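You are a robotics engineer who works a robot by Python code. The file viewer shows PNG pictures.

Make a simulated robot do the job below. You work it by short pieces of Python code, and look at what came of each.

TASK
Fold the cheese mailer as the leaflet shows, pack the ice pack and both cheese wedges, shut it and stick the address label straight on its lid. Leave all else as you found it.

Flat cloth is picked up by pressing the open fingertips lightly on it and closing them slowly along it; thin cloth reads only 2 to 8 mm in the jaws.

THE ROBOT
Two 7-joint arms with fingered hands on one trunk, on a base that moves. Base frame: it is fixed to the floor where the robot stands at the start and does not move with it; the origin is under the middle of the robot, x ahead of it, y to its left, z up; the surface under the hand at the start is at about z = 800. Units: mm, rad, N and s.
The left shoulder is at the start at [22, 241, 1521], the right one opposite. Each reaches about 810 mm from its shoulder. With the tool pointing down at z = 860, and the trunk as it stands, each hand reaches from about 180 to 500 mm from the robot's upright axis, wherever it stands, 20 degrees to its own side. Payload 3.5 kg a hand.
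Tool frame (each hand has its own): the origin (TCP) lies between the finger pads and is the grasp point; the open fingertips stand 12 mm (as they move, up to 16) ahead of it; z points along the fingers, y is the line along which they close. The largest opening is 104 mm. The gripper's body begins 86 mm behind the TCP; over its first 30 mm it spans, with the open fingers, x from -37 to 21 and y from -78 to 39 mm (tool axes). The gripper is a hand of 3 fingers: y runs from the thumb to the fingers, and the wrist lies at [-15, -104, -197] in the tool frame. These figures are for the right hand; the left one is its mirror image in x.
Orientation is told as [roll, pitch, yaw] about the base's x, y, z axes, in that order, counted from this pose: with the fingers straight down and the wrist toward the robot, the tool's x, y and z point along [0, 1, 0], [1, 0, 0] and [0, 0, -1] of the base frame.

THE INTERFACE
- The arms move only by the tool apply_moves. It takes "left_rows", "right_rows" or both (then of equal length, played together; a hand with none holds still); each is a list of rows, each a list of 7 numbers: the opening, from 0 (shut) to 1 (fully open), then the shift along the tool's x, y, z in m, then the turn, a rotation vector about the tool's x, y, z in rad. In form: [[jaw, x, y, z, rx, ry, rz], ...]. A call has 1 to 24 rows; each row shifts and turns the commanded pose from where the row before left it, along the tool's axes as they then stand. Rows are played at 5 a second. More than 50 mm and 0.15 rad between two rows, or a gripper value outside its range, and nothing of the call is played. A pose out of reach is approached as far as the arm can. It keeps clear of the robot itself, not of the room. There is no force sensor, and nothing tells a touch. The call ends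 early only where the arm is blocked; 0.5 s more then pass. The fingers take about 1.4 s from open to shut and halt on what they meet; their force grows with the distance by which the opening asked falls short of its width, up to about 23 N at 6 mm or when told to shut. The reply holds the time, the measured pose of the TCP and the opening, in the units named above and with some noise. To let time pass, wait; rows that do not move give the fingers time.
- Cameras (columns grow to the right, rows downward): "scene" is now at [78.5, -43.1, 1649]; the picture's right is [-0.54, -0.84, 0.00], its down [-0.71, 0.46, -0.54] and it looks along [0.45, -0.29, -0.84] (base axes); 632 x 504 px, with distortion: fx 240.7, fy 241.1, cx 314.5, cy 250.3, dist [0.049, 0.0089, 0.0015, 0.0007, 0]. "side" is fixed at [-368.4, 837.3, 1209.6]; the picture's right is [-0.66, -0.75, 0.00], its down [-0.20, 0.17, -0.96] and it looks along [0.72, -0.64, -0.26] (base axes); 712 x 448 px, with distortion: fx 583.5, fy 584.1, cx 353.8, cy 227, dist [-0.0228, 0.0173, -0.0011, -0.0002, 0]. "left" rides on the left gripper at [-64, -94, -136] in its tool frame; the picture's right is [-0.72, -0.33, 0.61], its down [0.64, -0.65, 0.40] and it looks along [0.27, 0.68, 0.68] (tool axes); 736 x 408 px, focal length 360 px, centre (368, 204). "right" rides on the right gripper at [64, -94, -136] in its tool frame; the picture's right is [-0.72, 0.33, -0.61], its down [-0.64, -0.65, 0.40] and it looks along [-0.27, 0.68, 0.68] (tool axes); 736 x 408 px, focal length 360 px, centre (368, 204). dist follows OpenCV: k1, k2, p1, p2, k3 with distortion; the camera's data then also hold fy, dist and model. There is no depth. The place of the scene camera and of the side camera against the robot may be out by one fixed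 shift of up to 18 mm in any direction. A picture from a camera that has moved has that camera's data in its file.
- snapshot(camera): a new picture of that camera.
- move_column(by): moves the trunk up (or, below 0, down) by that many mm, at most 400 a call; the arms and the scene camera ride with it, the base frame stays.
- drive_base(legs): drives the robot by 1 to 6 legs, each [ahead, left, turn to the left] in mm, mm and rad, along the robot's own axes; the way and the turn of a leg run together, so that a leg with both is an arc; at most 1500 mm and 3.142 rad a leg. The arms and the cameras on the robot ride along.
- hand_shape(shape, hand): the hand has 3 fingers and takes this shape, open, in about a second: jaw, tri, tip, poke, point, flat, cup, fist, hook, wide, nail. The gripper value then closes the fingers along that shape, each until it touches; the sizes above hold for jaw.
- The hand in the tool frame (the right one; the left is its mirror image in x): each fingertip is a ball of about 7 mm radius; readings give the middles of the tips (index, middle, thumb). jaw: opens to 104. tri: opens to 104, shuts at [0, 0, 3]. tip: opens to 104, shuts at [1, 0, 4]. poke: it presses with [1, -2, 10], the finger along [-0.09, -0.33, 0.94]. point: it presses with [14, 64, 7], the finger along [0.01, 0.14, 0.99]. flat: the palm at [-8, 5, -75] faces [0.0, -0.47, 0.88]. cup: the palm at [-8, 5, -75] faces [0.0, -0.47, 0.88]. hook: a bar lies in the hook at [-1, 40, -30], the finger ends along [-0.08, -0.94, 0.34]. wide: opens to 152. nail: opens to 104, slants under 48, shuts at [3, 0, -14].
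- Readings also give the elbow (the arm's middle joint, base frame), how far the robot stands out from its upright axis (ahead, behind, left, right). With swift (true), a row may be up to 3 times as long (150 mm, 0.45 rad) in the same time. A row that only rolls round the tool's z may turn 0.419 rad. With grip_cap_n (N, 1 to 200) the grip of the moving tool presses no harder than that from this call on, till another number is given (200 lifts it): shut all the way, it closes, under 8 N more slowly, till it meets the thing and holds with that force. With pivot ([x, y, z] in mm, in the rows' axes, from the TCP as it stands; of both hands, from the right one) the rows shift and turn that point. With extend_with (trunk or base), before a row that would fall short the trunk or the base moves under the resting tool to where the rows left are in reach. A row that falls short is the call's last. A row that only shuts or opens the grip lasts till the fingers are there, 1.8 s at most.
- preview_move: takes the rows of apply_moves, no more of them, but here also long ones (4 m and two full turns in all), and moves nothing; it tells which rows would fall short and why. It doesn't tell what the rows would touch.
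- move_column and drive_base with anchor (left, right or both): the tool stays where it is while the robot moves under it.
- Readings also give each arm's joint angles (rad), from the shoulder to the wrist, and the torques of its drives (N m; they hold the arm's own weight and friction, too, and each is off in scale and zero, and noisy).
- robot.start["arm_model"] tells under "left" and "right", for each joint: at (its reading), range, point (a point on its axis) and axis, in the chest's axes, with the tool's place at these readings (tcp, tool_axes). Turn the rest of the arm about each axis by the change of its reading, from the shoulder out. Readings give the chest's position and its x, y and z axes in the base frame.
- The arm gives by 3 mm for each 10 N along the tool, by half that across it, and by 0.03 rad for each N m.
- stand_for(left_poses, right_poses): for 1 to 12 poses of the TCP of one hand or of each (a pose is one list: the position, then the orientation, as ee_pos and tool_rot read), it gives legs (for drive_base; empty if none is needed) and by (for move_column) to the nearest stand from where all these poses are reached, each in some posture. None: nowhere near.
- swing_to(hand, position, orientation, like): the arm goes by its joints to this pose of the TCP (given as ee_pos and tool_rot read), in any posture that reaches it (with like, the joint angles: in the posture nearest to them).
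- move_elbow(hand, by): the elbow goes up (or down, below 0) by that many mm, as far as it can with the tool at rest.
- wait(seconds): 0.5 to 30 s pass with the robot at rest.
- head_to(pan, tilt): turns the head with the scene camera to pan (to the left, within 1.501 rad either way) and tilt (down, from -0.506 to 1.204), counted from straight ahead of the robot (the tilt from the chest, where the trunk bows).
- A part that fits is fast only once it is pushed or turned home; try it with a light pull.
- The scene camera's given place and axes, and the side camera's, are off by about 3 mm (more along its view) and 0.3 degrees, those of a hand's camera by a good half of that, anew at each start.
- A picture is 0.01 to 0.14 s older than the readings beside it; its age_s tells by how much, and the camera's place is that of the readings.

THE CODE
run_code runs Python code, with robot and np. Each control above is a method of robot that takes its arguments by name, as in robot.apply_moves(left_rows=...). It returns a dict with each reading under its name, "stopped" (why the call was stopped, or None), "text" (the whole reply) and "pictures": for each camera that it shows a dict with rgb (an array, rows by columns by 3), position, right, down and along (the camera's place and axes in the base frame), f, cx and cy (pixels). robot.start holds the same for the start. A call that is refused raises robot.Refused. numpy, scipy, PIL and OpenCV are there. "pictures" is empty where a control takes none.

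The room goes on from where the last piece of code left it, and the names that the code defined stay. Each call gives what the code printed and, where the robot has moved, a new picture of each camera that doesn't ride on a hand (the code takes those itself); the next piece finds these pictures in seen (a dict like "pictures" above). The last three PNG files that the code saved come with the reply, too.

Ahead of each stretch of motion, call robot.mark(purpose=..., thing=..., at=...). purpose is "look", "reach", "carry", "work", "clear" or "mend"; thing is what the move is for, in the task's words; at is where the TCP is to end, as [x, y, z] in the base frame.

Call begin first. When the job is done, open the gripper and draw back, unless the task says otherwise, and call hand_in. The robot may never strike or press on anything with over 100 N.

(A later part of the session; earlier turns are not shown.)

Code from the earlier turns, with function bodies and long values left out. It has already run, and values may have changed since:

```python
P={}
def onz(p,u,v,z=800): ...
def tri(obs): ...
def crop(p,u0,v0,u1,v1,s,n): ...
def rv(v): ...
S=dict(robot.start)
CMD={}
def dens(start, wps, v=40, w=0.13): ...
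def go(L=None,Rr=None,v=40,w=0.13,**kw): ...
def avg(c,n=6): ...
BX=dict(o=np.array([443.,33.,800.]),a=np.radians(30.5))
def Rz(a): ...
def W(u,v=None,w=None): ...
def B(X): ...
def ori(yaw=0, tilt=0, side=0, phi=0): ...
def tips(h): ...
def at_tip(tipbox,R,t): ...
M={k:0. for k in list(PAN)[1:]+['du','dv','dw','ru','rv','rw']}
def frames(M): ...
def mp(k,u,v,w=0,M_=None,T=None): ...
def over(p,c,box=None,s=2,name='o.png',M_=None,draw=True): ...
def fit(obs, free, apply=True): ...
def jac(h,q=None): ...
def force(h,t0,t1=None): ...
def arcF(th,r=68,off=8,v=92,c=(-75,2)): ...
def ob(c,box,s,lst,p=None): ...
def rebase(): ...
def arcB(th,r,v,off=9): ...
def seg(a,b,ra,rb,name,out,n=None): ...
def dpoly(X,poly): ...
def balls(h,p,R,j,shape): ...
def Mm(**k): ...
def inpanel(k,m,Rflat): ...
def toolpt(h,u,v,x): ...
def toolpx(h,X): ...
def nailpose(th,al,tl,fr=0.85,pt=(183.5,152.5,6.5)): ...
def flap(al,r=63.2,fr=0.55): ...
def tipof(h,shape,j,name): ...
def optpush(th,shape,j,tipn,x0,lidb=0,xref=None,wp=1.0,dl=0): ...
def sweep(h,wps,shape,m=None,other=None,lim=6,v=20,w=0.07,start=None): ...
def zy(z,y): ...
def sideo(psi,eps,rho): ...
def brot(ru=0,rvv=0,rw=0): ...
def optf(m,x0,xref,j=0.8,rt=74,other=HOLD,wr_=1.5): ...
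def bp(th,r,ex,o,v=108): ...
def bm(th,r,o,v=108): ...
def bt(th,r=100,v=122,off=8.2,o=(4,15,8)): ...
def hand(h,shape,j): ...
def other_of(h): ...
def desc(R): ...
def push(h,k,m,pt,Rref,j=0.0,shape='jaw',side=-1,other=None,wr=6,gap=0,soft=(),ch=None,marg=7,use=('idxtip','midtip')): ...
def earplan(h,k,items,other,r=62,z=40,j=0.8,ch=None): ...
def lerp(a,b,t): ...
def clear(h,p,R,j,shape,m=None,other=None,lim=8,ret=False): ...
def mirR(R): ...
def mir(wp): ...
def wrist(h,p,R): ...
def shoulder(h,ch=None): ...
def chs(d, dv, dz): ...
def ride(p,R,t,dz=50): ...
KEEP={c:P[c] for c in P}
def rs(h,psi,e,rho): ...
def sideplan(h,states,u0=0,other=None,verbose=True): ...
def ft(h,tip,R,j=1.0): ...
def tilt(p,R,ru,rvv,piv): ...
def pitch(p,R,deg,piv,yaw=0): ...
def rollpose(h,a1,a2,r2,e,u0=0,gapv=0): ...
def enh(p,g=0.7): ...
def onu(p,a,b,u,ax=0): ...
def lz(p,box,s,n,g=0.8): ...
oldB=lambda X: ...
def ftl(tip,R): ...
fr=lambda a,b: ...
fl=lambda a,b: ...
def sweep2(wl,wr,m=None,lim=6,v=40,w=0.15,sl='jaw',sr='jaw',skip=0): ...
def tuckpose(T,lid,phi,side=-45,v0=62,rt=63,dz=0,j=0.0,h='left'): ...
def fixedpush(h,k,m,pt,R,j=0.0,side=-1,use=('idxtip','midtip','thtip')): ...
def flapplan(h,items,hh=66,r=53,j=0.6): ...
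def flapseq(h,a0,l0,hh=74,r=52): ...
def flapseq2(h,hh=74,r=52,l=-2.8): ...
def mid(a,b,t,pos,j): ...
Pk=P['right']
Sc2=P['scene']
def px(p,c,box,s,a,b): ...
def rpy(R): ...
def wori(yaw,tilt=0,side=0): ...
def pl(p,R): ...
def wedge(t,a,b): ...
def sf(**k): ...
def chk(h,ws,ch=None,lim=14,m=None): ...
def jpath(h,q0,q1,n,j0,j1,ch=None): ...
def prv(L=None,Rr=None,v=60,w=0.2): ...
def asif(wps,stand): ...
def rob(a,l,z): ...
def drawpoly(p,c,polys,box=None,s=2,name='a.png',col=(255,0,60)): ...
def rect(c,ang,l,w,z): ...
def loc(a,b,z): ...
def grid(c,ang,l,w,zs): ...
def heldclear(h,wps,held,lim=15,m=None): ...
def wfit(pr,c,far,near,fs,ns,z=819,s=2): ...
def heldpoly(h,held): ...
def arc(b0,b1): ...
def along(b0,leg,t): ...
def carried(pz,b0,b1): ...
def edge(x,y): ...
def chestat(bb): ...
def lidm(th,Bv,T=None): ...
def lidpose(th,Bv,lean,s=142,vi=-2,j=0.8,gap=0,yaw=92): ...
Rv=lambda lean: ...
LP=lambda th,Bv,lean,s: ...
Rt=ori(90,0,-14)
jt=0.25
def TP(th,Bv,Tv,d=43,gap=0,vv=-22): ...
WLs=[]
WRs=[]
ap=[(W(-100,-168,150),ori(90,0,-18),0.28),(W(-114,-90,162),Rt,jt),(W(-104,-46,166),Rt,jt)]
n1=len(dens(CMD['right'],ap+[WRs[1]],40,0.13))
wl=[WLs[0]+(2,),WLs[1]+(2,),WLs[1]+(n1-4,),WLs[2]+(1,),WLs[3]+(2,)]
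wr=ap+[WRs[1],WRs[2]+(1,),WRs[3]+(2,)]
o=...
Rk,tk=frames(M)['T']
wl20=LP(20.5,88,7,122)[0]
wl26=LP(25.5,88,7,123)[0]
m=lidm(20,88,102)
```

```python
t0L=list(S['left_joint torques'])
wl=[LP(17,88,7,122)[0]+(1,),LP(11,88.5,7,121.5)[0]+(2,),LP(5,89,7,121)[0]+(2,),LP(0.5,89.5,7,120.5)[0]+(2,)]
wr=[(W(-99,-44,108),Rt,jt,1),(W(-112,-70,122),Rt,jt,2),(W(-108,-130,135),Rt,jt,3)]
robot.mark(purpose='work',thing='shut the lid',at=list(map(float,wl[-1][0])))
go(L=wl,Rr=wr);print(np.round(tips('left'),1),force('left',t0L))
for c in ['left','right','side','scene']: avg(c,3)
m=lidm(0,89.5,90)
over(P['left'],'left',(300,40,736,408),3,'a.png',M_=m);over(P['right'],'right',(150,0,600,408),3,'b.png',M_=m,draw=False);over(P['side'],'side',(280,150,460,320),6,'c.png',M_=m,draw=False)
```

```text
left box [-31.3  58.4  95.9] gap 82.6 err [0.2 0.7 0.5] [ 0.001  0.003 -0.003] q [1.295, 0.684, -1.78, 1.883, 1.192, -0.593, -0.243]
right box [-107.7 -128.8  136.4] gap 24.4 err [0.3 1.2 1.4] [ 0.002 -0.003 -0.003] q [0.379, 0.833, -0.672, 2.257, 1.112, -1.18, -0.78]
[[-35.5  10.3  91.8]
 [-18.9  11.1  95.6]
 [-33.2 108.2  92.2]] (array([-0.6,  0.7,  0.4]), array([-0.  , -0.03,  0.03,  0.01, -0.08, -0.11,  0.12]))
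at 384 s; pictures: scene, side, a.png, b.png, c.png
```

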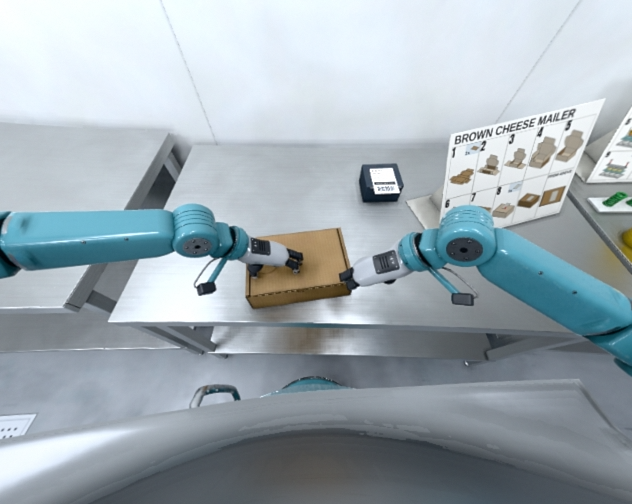

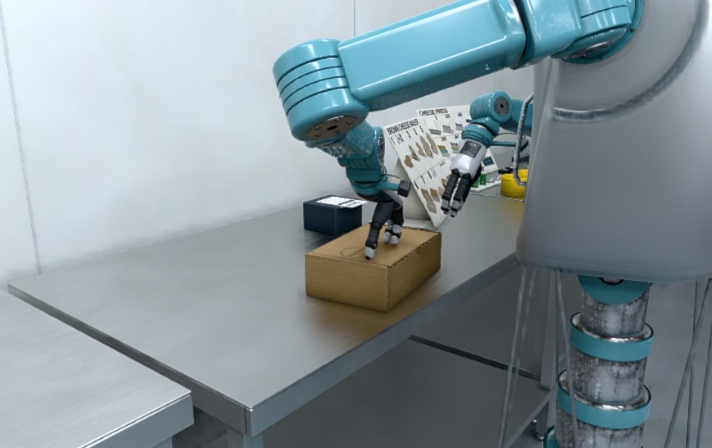

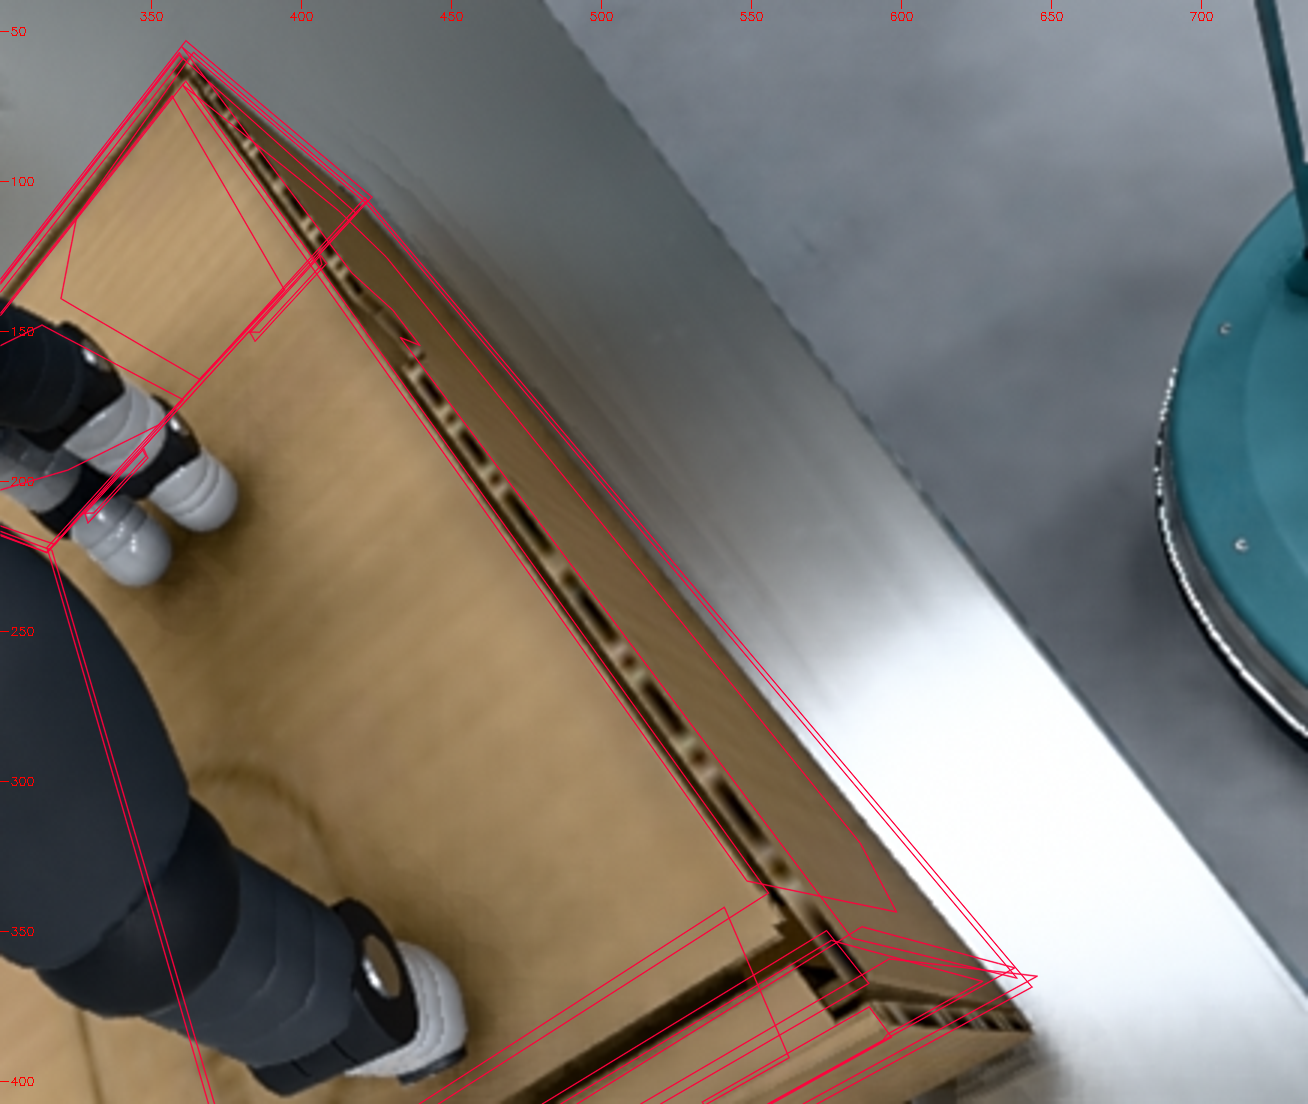

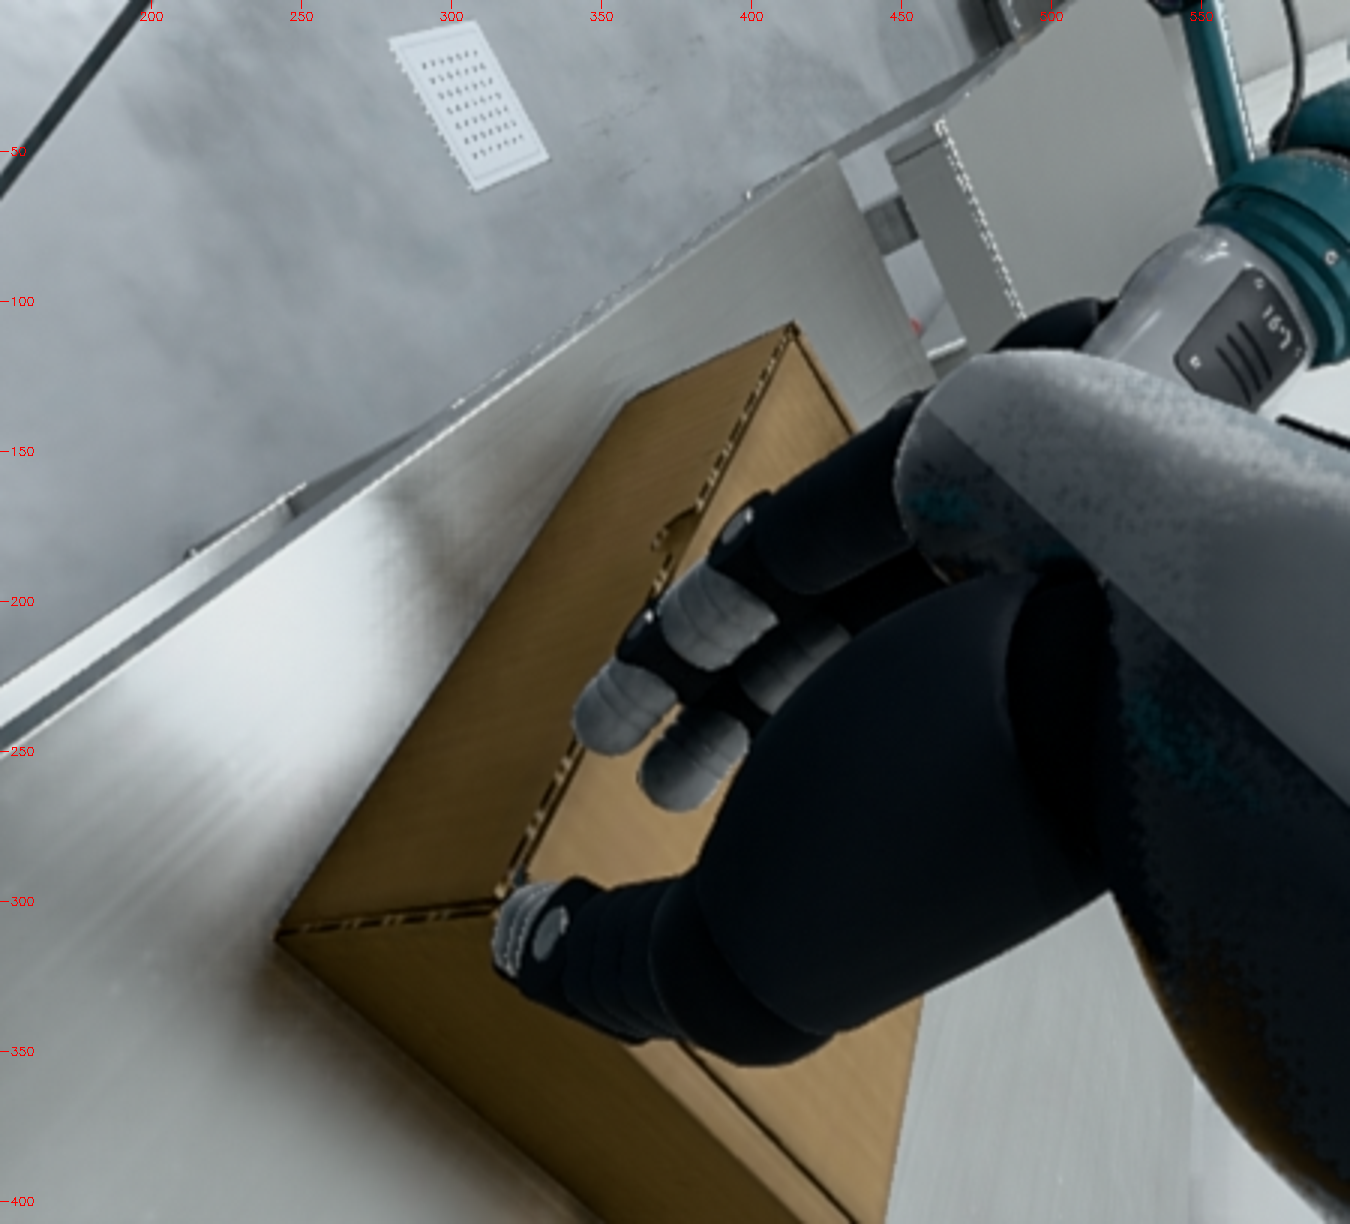

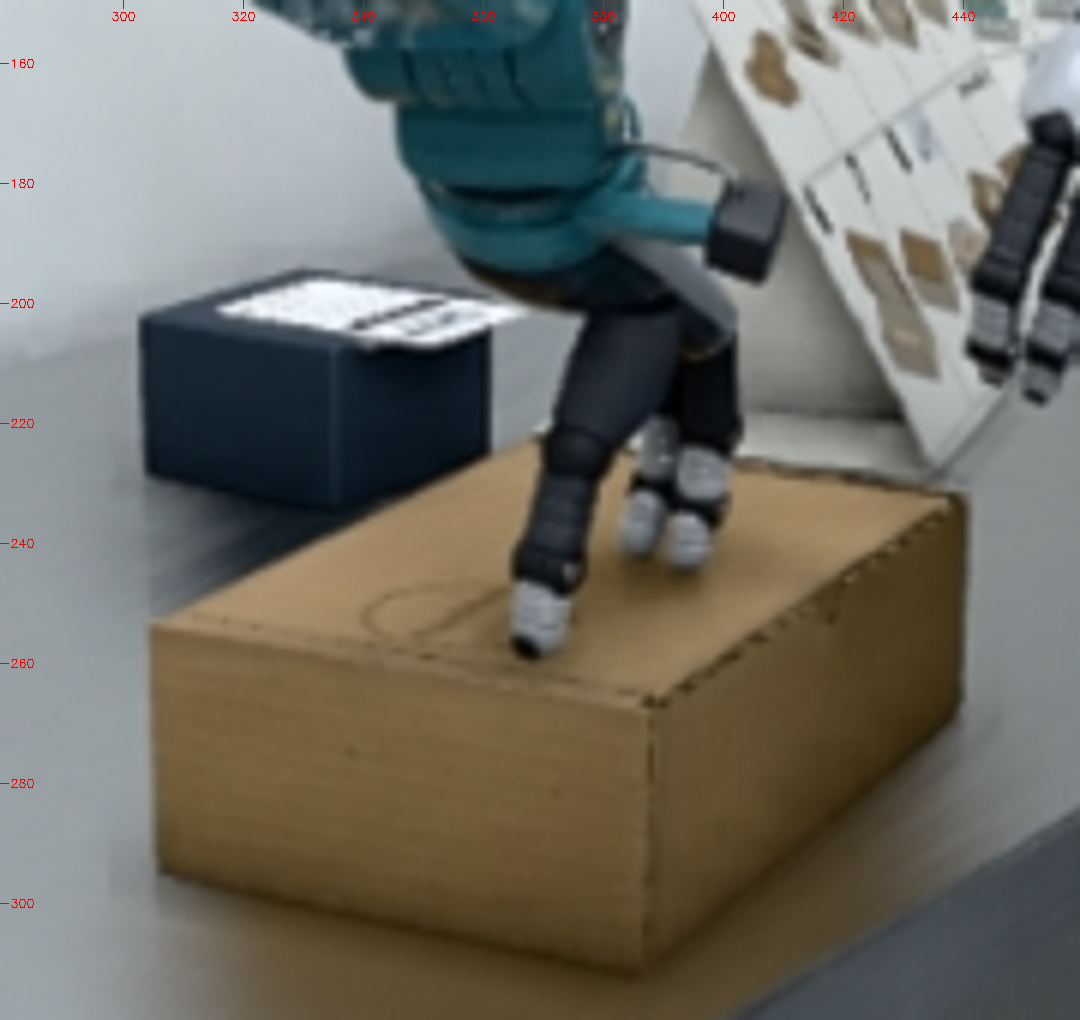

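```python
c0=tuple(CMD['left']);t0L=list(S['left_joint torques'])
go(L=[(c0[0]+[0,0,-8],c0[1],c0[2],3)]);print(np.round(tips('left'),1),force('left',t0L))
for c in ['left','side']: avg(c,2)
over(P['left'],'left',(300,40,736,408),3,'a.png',M_=m,draw=False);over(P['side'],'side',(280,150,460,320),6,'c.png',M_=m,draw=False)
```

```text
left box [-33.   57.4  91.4] gap 83.0 err [-1.5 -0.4  4. ] [ 0.003  0.001 -0.003] q [1.306, 0.674, -1.801, 1.873, 1.187, -0.578, -0.234]
right box [-107.9 -128.5  136.2] gap 24.4 err [0.1 1.5 1.2] [ 0.002 -0.003 -0.003] q [0.38, 0.831, -0.672, 2.258, 1.112, -1.183, -0.778]
[[-37.2   8.1  87.7]
 [-20.6  10.   91.1]
 [-33.5 108.5  87.8]] (array([ 1.3, -1.6,  4.1]), array([ 0.22,  0.05, -0.37,  0.07, -0.04,  0.44, -0.14]))
at 385 s; pictures: scene, side, a.png, c.png
```

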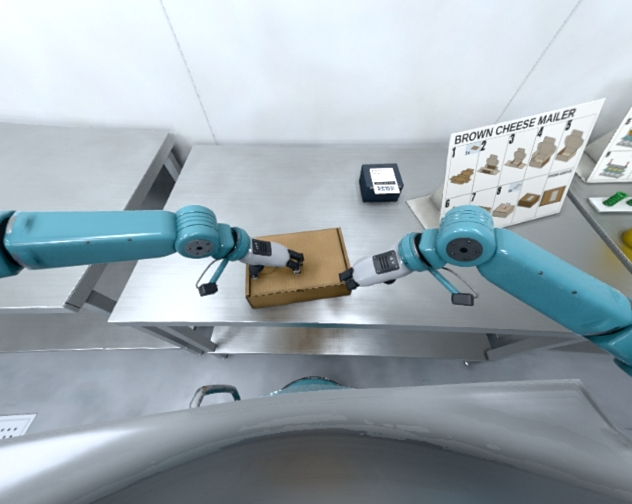

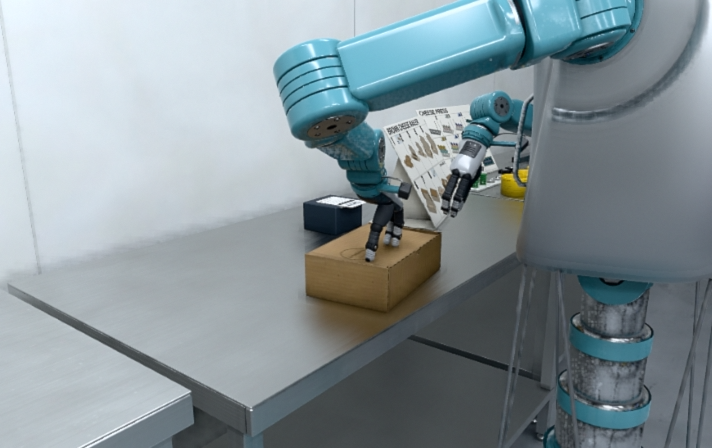

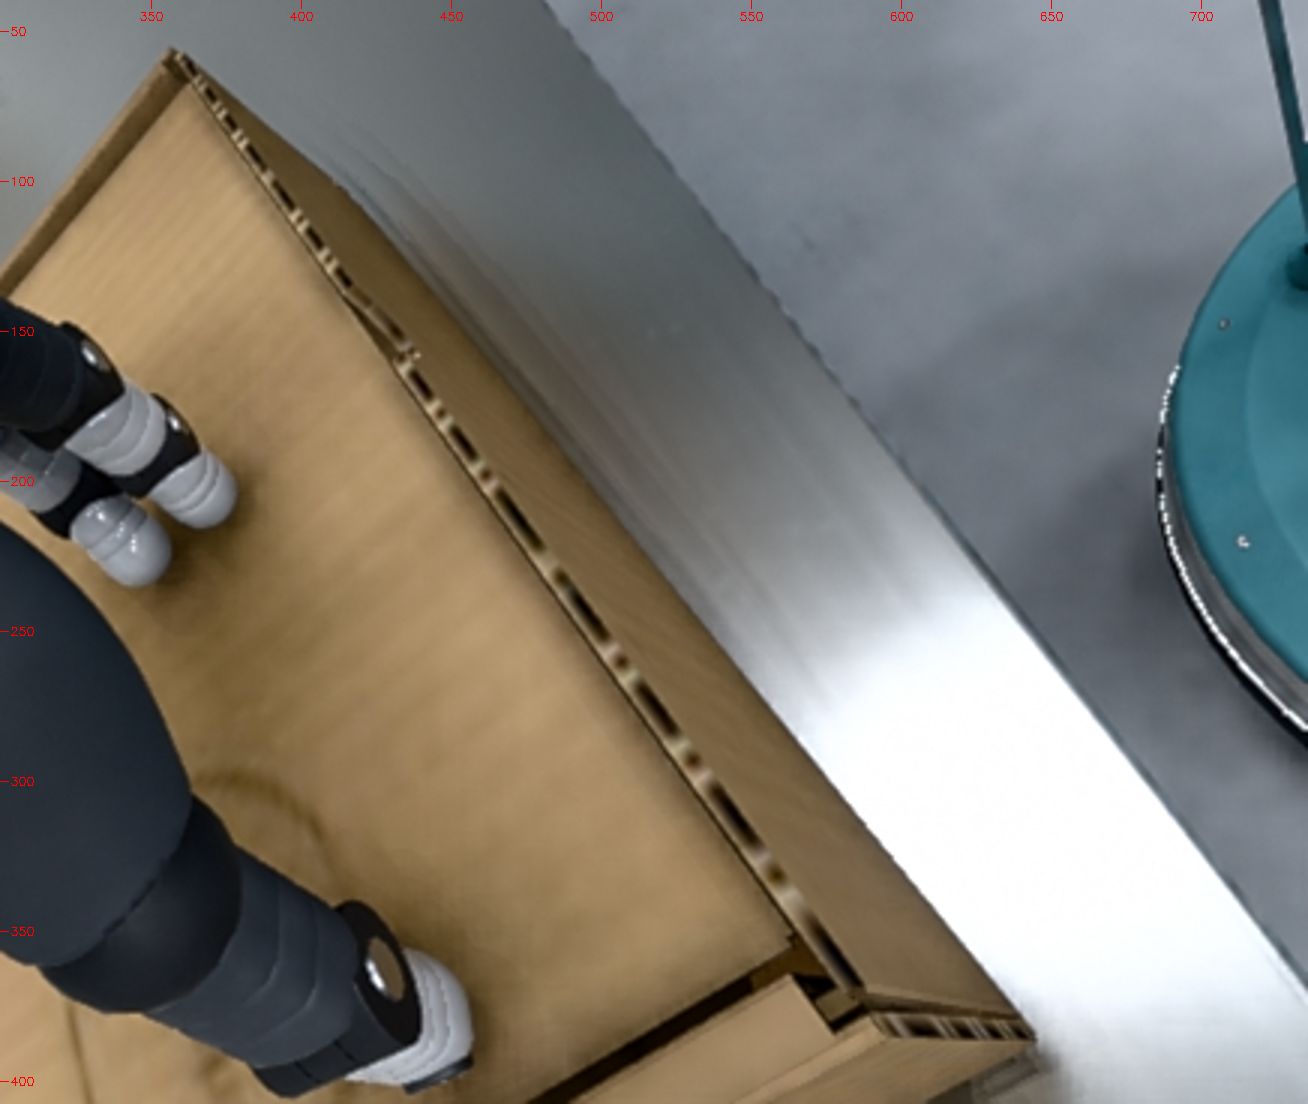

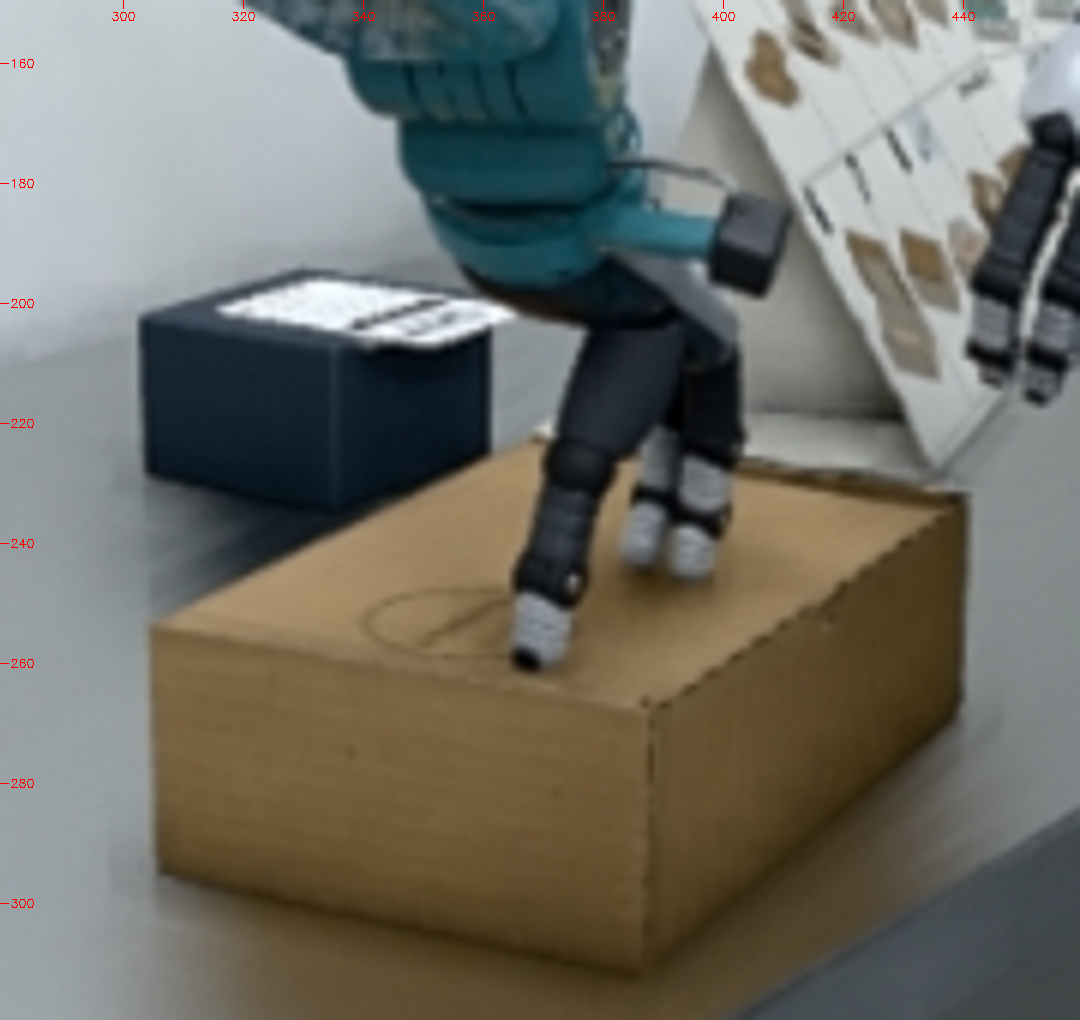

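```python
avg('scene',8);avg('side',8)
crop(KEEP['lab_side'],270,35,360,145,9,'a.png');crop(P['scene'],352,155,412,210,16,'b.png');crop(P['side'],298,188,372,240,14,'c.png')
```

```text
at 385 s; pictures: a.png, b.png, c.png
```

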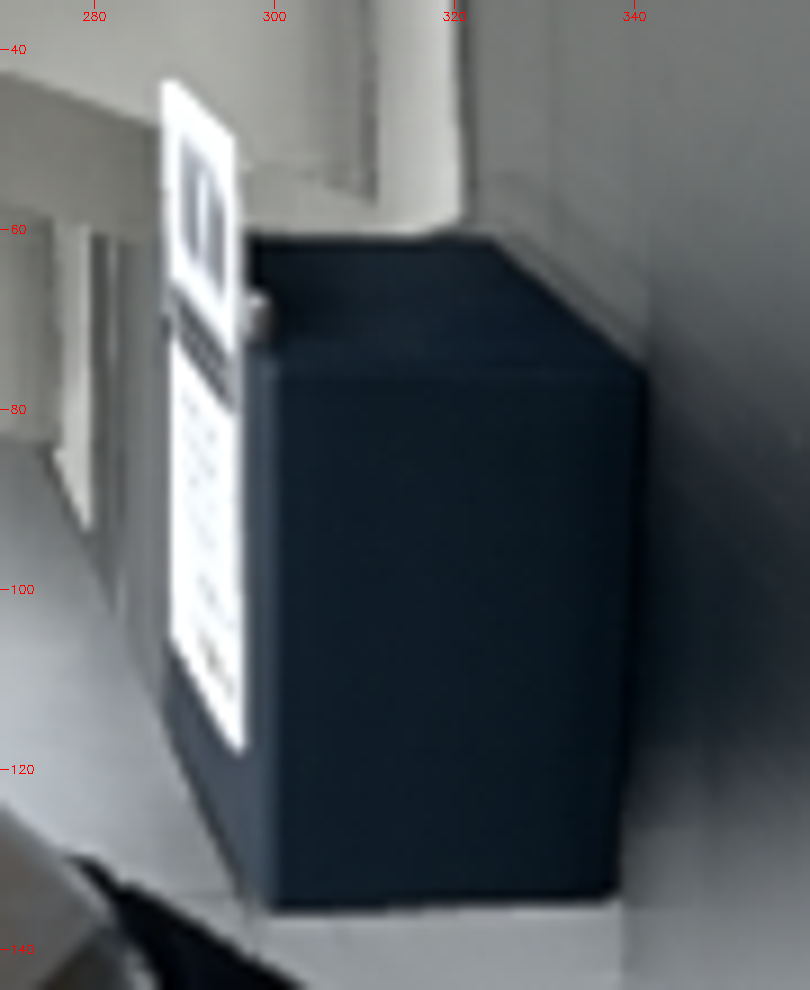

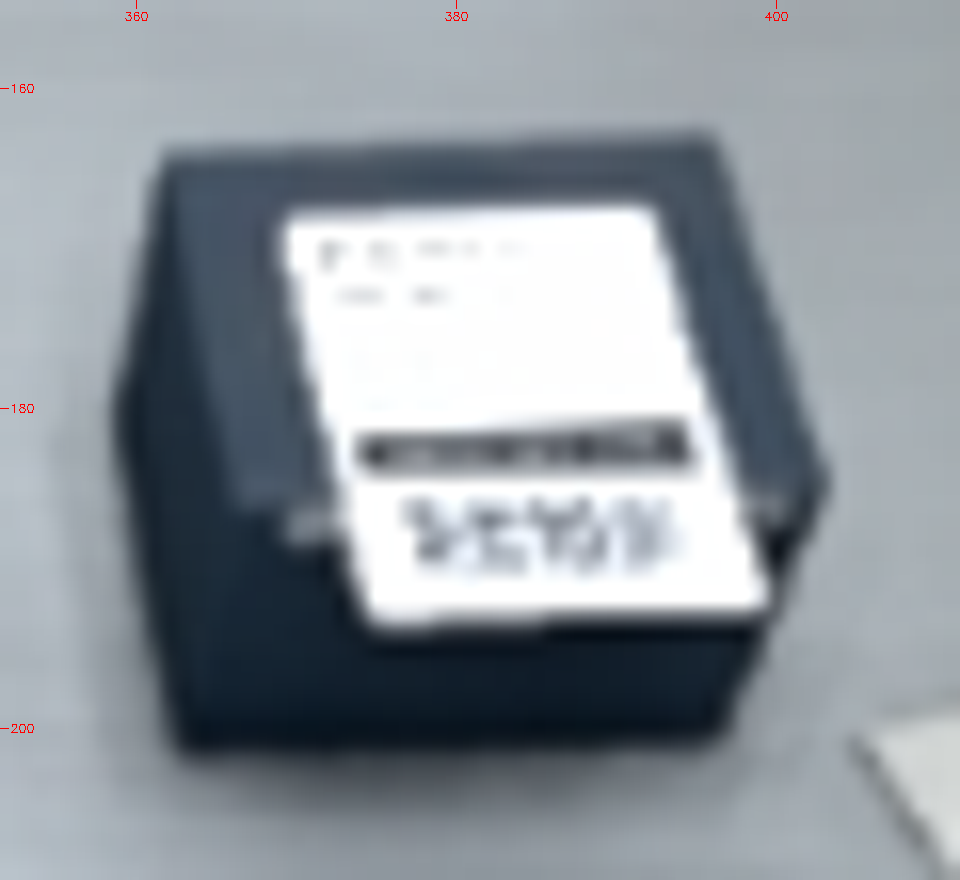

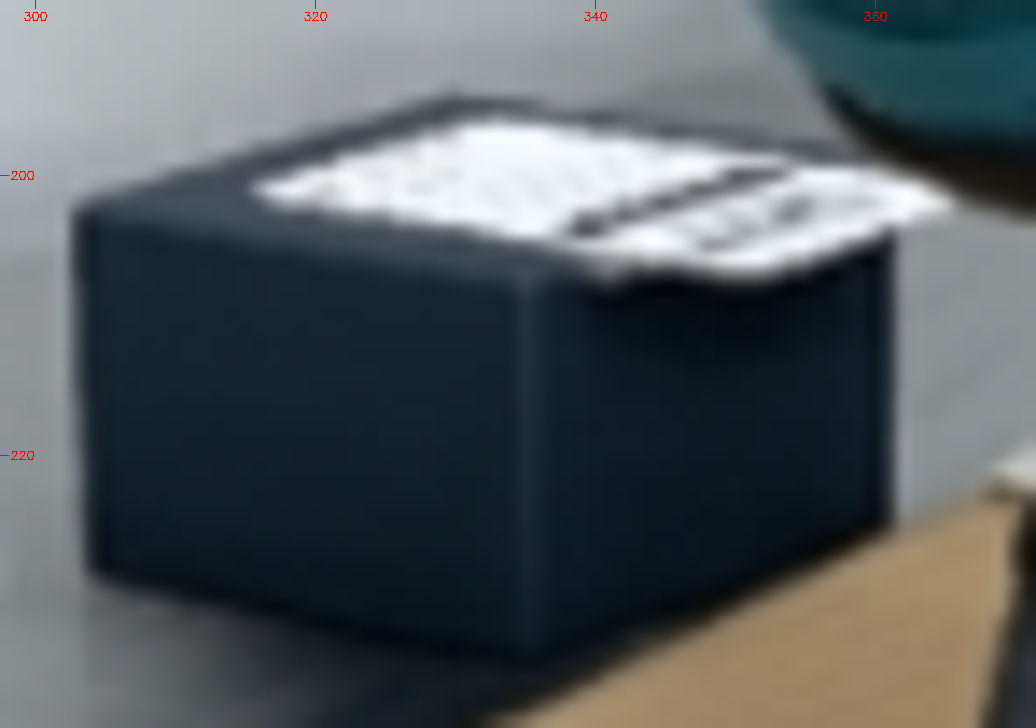

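```python
crop(Pk,480,50,680,160,7,'a.png');crop(KEEP['right'],0,0,736,408,2,'b.png')
crop(Sc2,370,70,490,230,7,'c.png')
```

```text
at 385 s; pictures: a.png, b.png, c.png
```

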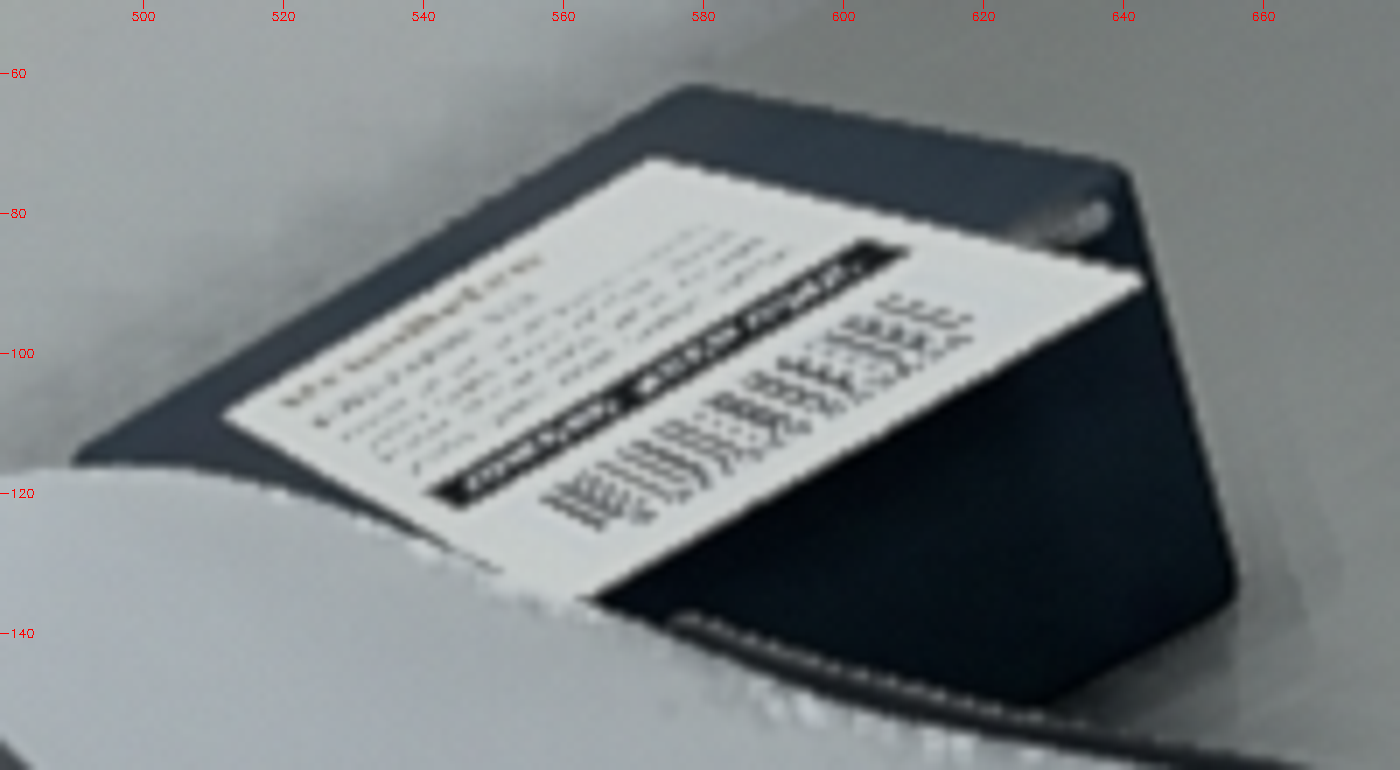

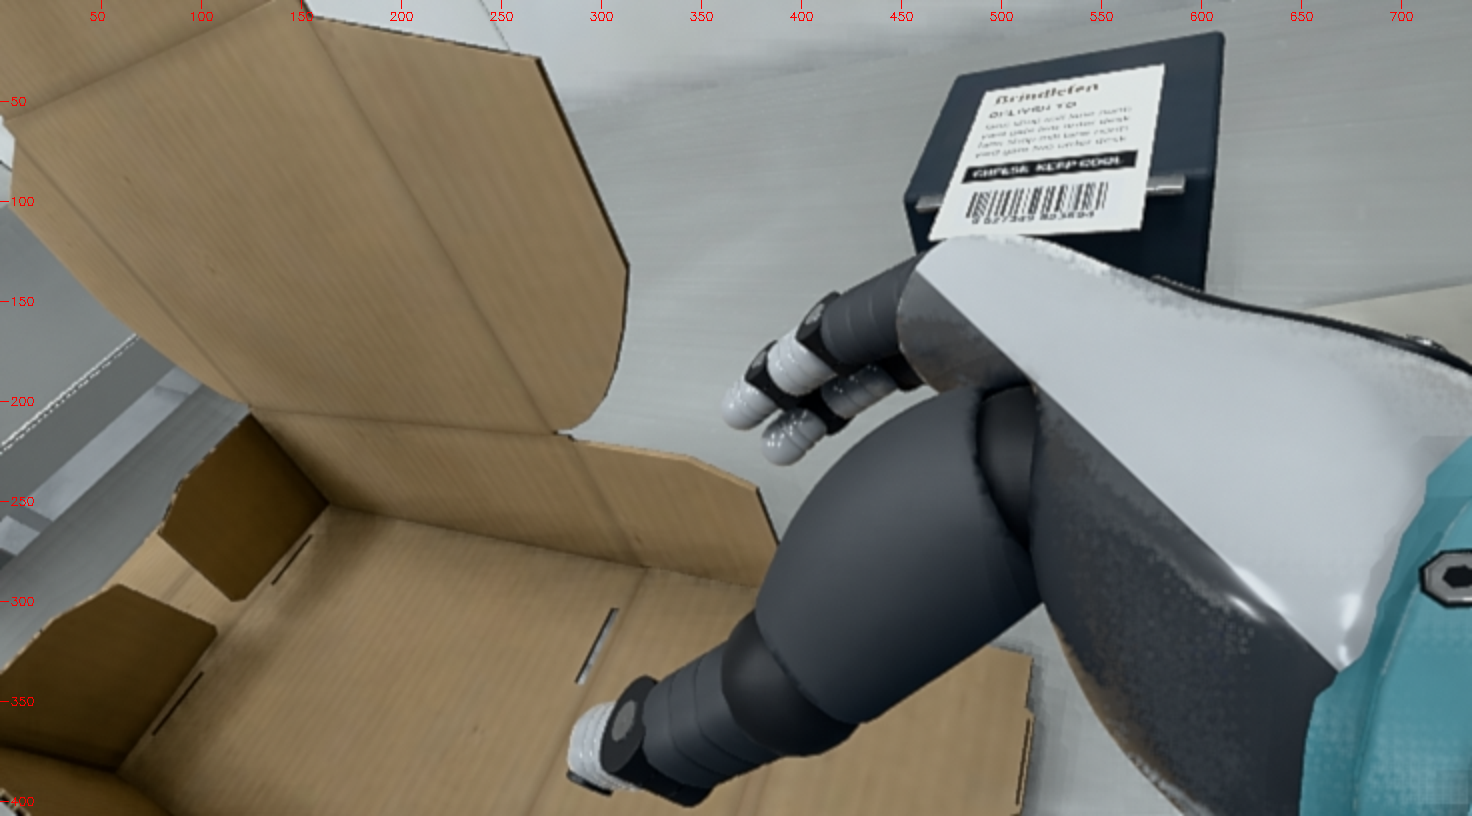

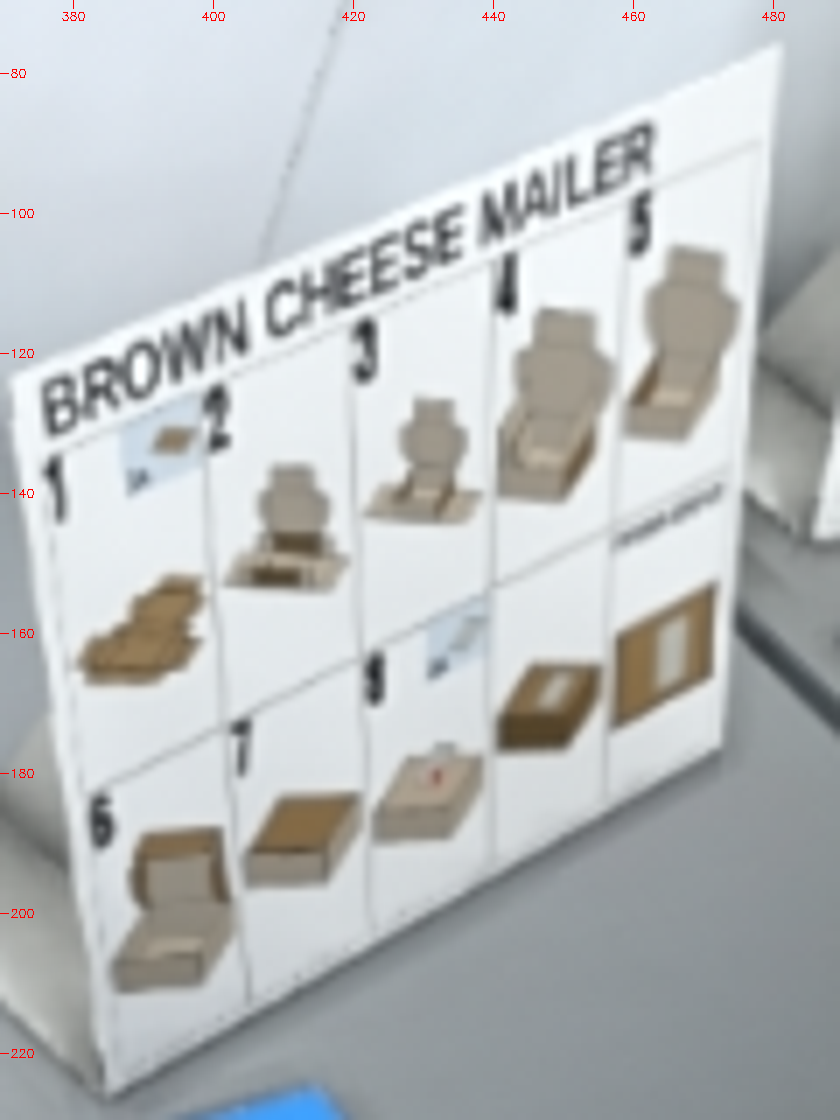

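```python
LS=KEEP['lab_side'];KR=KEEP['right']
a_=lambda *x:px(LS,'left',(270,35),9,*x);b_=lambda *x:px(Pk,'right',(480,50),7,*x);c_=lambda *x:px(KR,'right',(0,0),2,*x);d_=lambda *x:px(P['scene'],'scene',(352,155),16,*x)
LB={}
for n,ob_ in [('NR',[a_(163,80),b_(1146,280),c_(1141,229)]),('NL',[a_(236,140),c_(929,240)]),('FL',[a_(243,755),b_(222,415),c_(986,93)]),('FR',[a_(170,638),b_(655,157),c_(1164,65)]),('barL',[a_(262,315),c_(918,205)]),('barR',[b_(1100,213),c_(1184,183)]),('blkNL',[a_(275,370),c_(906,198)]),('blkFL',[a_(272,910),c_(959,77)]),('blkNR',[b_(1125,170),c_(1218,170)])]:
    X,e=tri(ob_);LB[n]=X;print(n,np.round(X,1),np.round(B(X),1),[x.tolist() for x in e])
print([np.round(np.linalg.norm(LB[a]-LB[b]),1) for a,b in(('NR','NL'),('FR','FL'),('NR','FR'),('NL','FL'))])
d=(LB['FR']+LB['FL']-LB['NR']-LB['NL']);print(np.degrees(np.arctan2(d[1],d[0])));d=(LB['NL']+LB['FL']-LB['NR']-LB['FR']);print(np.degrees(np.arctan2(d[1],d[0]))-90)
print([np.round(onz(*d_(*x),868)) for x in((772,610),(368,632),(281,212),(652,205))])
```

```text
NR [ 718.4 -187.   876.4] [ 198.8 -337.5   76.4] [[-0.2, -0.3], [-0.4, 1.5], [1.1, -1.3]]
NL [ 699.5 -112.5  875.7] [ 206.5 -261.1   75.7] [[-0.3, 0.2], [-0.0, 0.8]]
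FL [811.6 -86.2 876.4] [ 320.9 -274.6   76.4] [[-1.0, 0.3], [0.5, 1.7], [0.3, -0.2]]
FR [ 828.3 -160.6  877.5] [ 311.1 -350.3   77.5] [[-0.4, -0.1], [-0.2, 1.5], [1.0, -1.0]]
barL [723.8 -94.2 873.6] [ 235.7 -252.1   73.6] [[-0.4, 0.3], [-0.0, 1.0]]
barR [ 744.2 -192.3  876.5] [ 221.3 -351.3   76.5] [[-0.1, -0.1], [0.1, 0.2]]
blkNL [729.7 -84.8 872.6] [ 244.4 -245.3   72.6] [[-0.4, 0.2], [-0.0, 0.8]]
blkFL [831.5 -61.4 873.4] [ 348.1 -258.1   73.4] [[-0.5, 0.2], [0.0, 1.0]]
blkNR [ 756.1 -199.8  874.6] [ 229.9 -362.5   74.6] [[0.3, 0.2], [-0.0, -0.4]]
[np.float64(76.8), np.float64(76.3), np.float64(113.1), np.float64(115.1)]
13.355965854992895
13.438344452415507
[array([ 726., -195.,  868.]), array([ 705., -118.,  868.]), array([826., -91., 868.]), array([ 843., -168.,  868.])]
at 385 s; pictures: none, as the robot has not moved
```

```python
a0=np.degrees(BX['a']);M.update(B=89.5,lid=90.5,T=90,DL=90,DR=90)
labA=13.4;labN=(LB['NR']+LB['NL'])/2;labN[2]=875.5
def RL(yaw,pit,roll=0):
    z=np.array([np.cos(np.radians(pit)),0,-np.sin(np.radians(pit))]);y=np.array([-np.sin(np.radians(pit)),0,-np.cos(np.radians(pit))])
    R=np.c_[np.cross(y,z),y,z];return Rz(np.radians(yaw))@R@rv([0,0,np.radians(roll)])
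Rlab=RL(labA,0);dl_=Rlab[:,2]
gP=labN+dl_*8.5
preP=(gP-dl_*45,Rlab,0.36)
r0=tuple(CMD['right'])
wr=[mid(r0,preP,0.25,(-60,-200,145),0.3),mid(r0,preP,0.7,(50,-270,115),0.35),preP]
Rpl2=RL(a0,20);plc=(W(-44,-18,121),Rpl2,0.0)
cl=[(gP,Rlab,0.36),(gP-dl_*25+[0,0,22],Rlab,0),mid((gP,Rlab,0),plc,0.4,(70,-235,135),0),mid((gP,Rlab,0),plc,0.85,(-30,-100,145),0),(W(-44,-18,140),Rpl2,0),plc]
chk('right',wr+cl,lim=12)
prv(None,wr+cl,100,0.3)
lh=(W(20,75,135),Rv(7),0.38);c0=tuple(CMD['left'])
wl=[(c0[0]+[0,0,16],c0[1],0.8,2),lh]
print(sweep2(wl,wr,lim=10,skip=3))
```

```text
right 3 [ -60. -200.  145.] [ 0.54  0.91 -0.75  2.23  1.01 -1.31 -1.08] 0 0.0 {}
right 9 [  50. -270.  115.] [ 0.64  0.86 -1.01  1.98  0.42 -1.17 -1.61] 0 0.0 {}
right 13 [ 166. -295.   76.] [ 0.72  0.65 -1.15  1.4  -0.04 -0.73 -1.85] 0 0.0 {'idxtip-block': 20, 'midtip-block': 20}
right 15 [ 211. -300.   76.] [ 0.82  0.55 -1.17  1.15  0.05 -0.62 -1.92] 0 0.0 {'midtip-block': -1, 'idxtip-block': -1, 'idx-block': 4, 'mid-block': 4, 'thtip-block': 6, 'th-block': 11}
right 16 [ 186. -297.   98.] [ 0.79  0.65 -1.16  1.38  0.05 -0.74 -1.91] 0 0.0 {'midtip-block': 2, 'idxtip-block': 2, 'idx-block': 4, 'mid-block': 4, 'thtip-block': 14, 'th-block': 24}
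right 20 [  70. -235.  135.] [ 0.71  0.82 -1.18  2.    0.14 -1.18 -1.89] 0 0.0 {}
right 25 [ -30. -100.  145.] [ 0.67  0.51 -1.3   2.22  0.11 -1.69 -1.84] 0 0.0 {}
right 28 [-44. -18. 140.] [ 0.68  0.23 -1.36  2.07  0.09 -1.81 -1.81] 0 0.0 {}
right 29 [-44. -18. 121.] [ 0.66  0.24 -1.38  2.03  0.06 -1.75 -1.8 ] 0 0.0 {'idx-F': 8, 'mid-F': 9, 'mid-lid': 10, 'idx-lid': 10, 'mid-T': 10, 'idx-T': 10}
15 every row is in reach
(14, {'r:idxtip-block': (20, 13), 'r:midtip-block': (20, 13)})
at 385 s; pictures: scene, side
```

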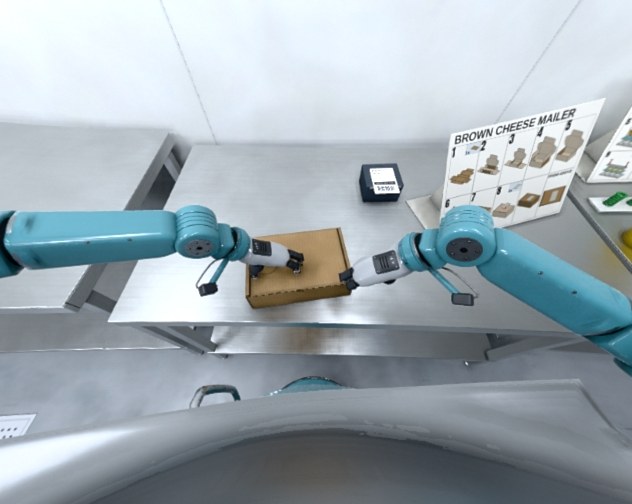

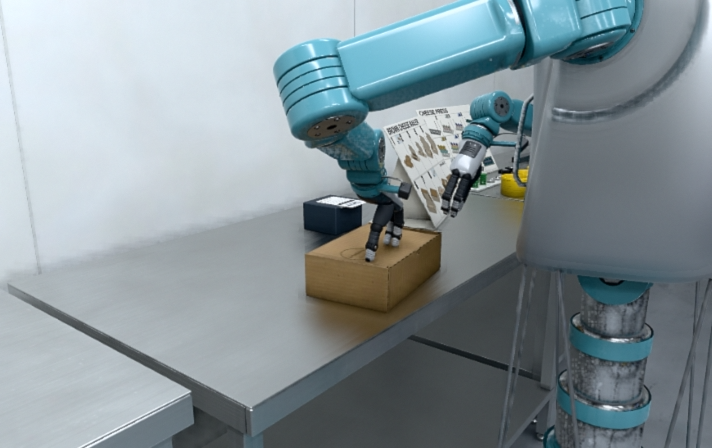

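```python
robot.mark(purpose='reach',thing='address label',at=list(map(float,gP)))
go(L=[(c0[0],c0[1],0.8,6),(c0[0]+[0,0,26],c0[1],0.8,4)],Rr=wr,v=40,w=0.145)
for c in ['left','right','side','scene']: avg(c,4)
labpoly=[LB[k] for k in('NR','NL','FL','FR')]
drawpoly(P['right'],'right',[labpoly],None,2,'b.png')
over(P['left'],'left',(200,0,736,408),2.6,'a.png',draw=False);drawpoly(P['side'],'side',[labpoly],(280,150,460,320),6,'c.png')
```

```text
left box [-32.9  59.2 114.4] gap 85.4 err [-1.4  1.5  1. ] [-0.002  0.002 -0.002] q [1.342, 0.702, -1.78, 1.927, 1.213, -0.616, -0.22]
right box [ 166.4 -294.6   77.8] gap 35.5 err [-0.   0.4  2.3] [-0.003 -0.005 -0.   ] q [0.73, 0.656, -1.168, 1.401, -0.047, -0.733, -1.829]
at 389 s; pictures: scene, side, b.png, a.png, c.png
```

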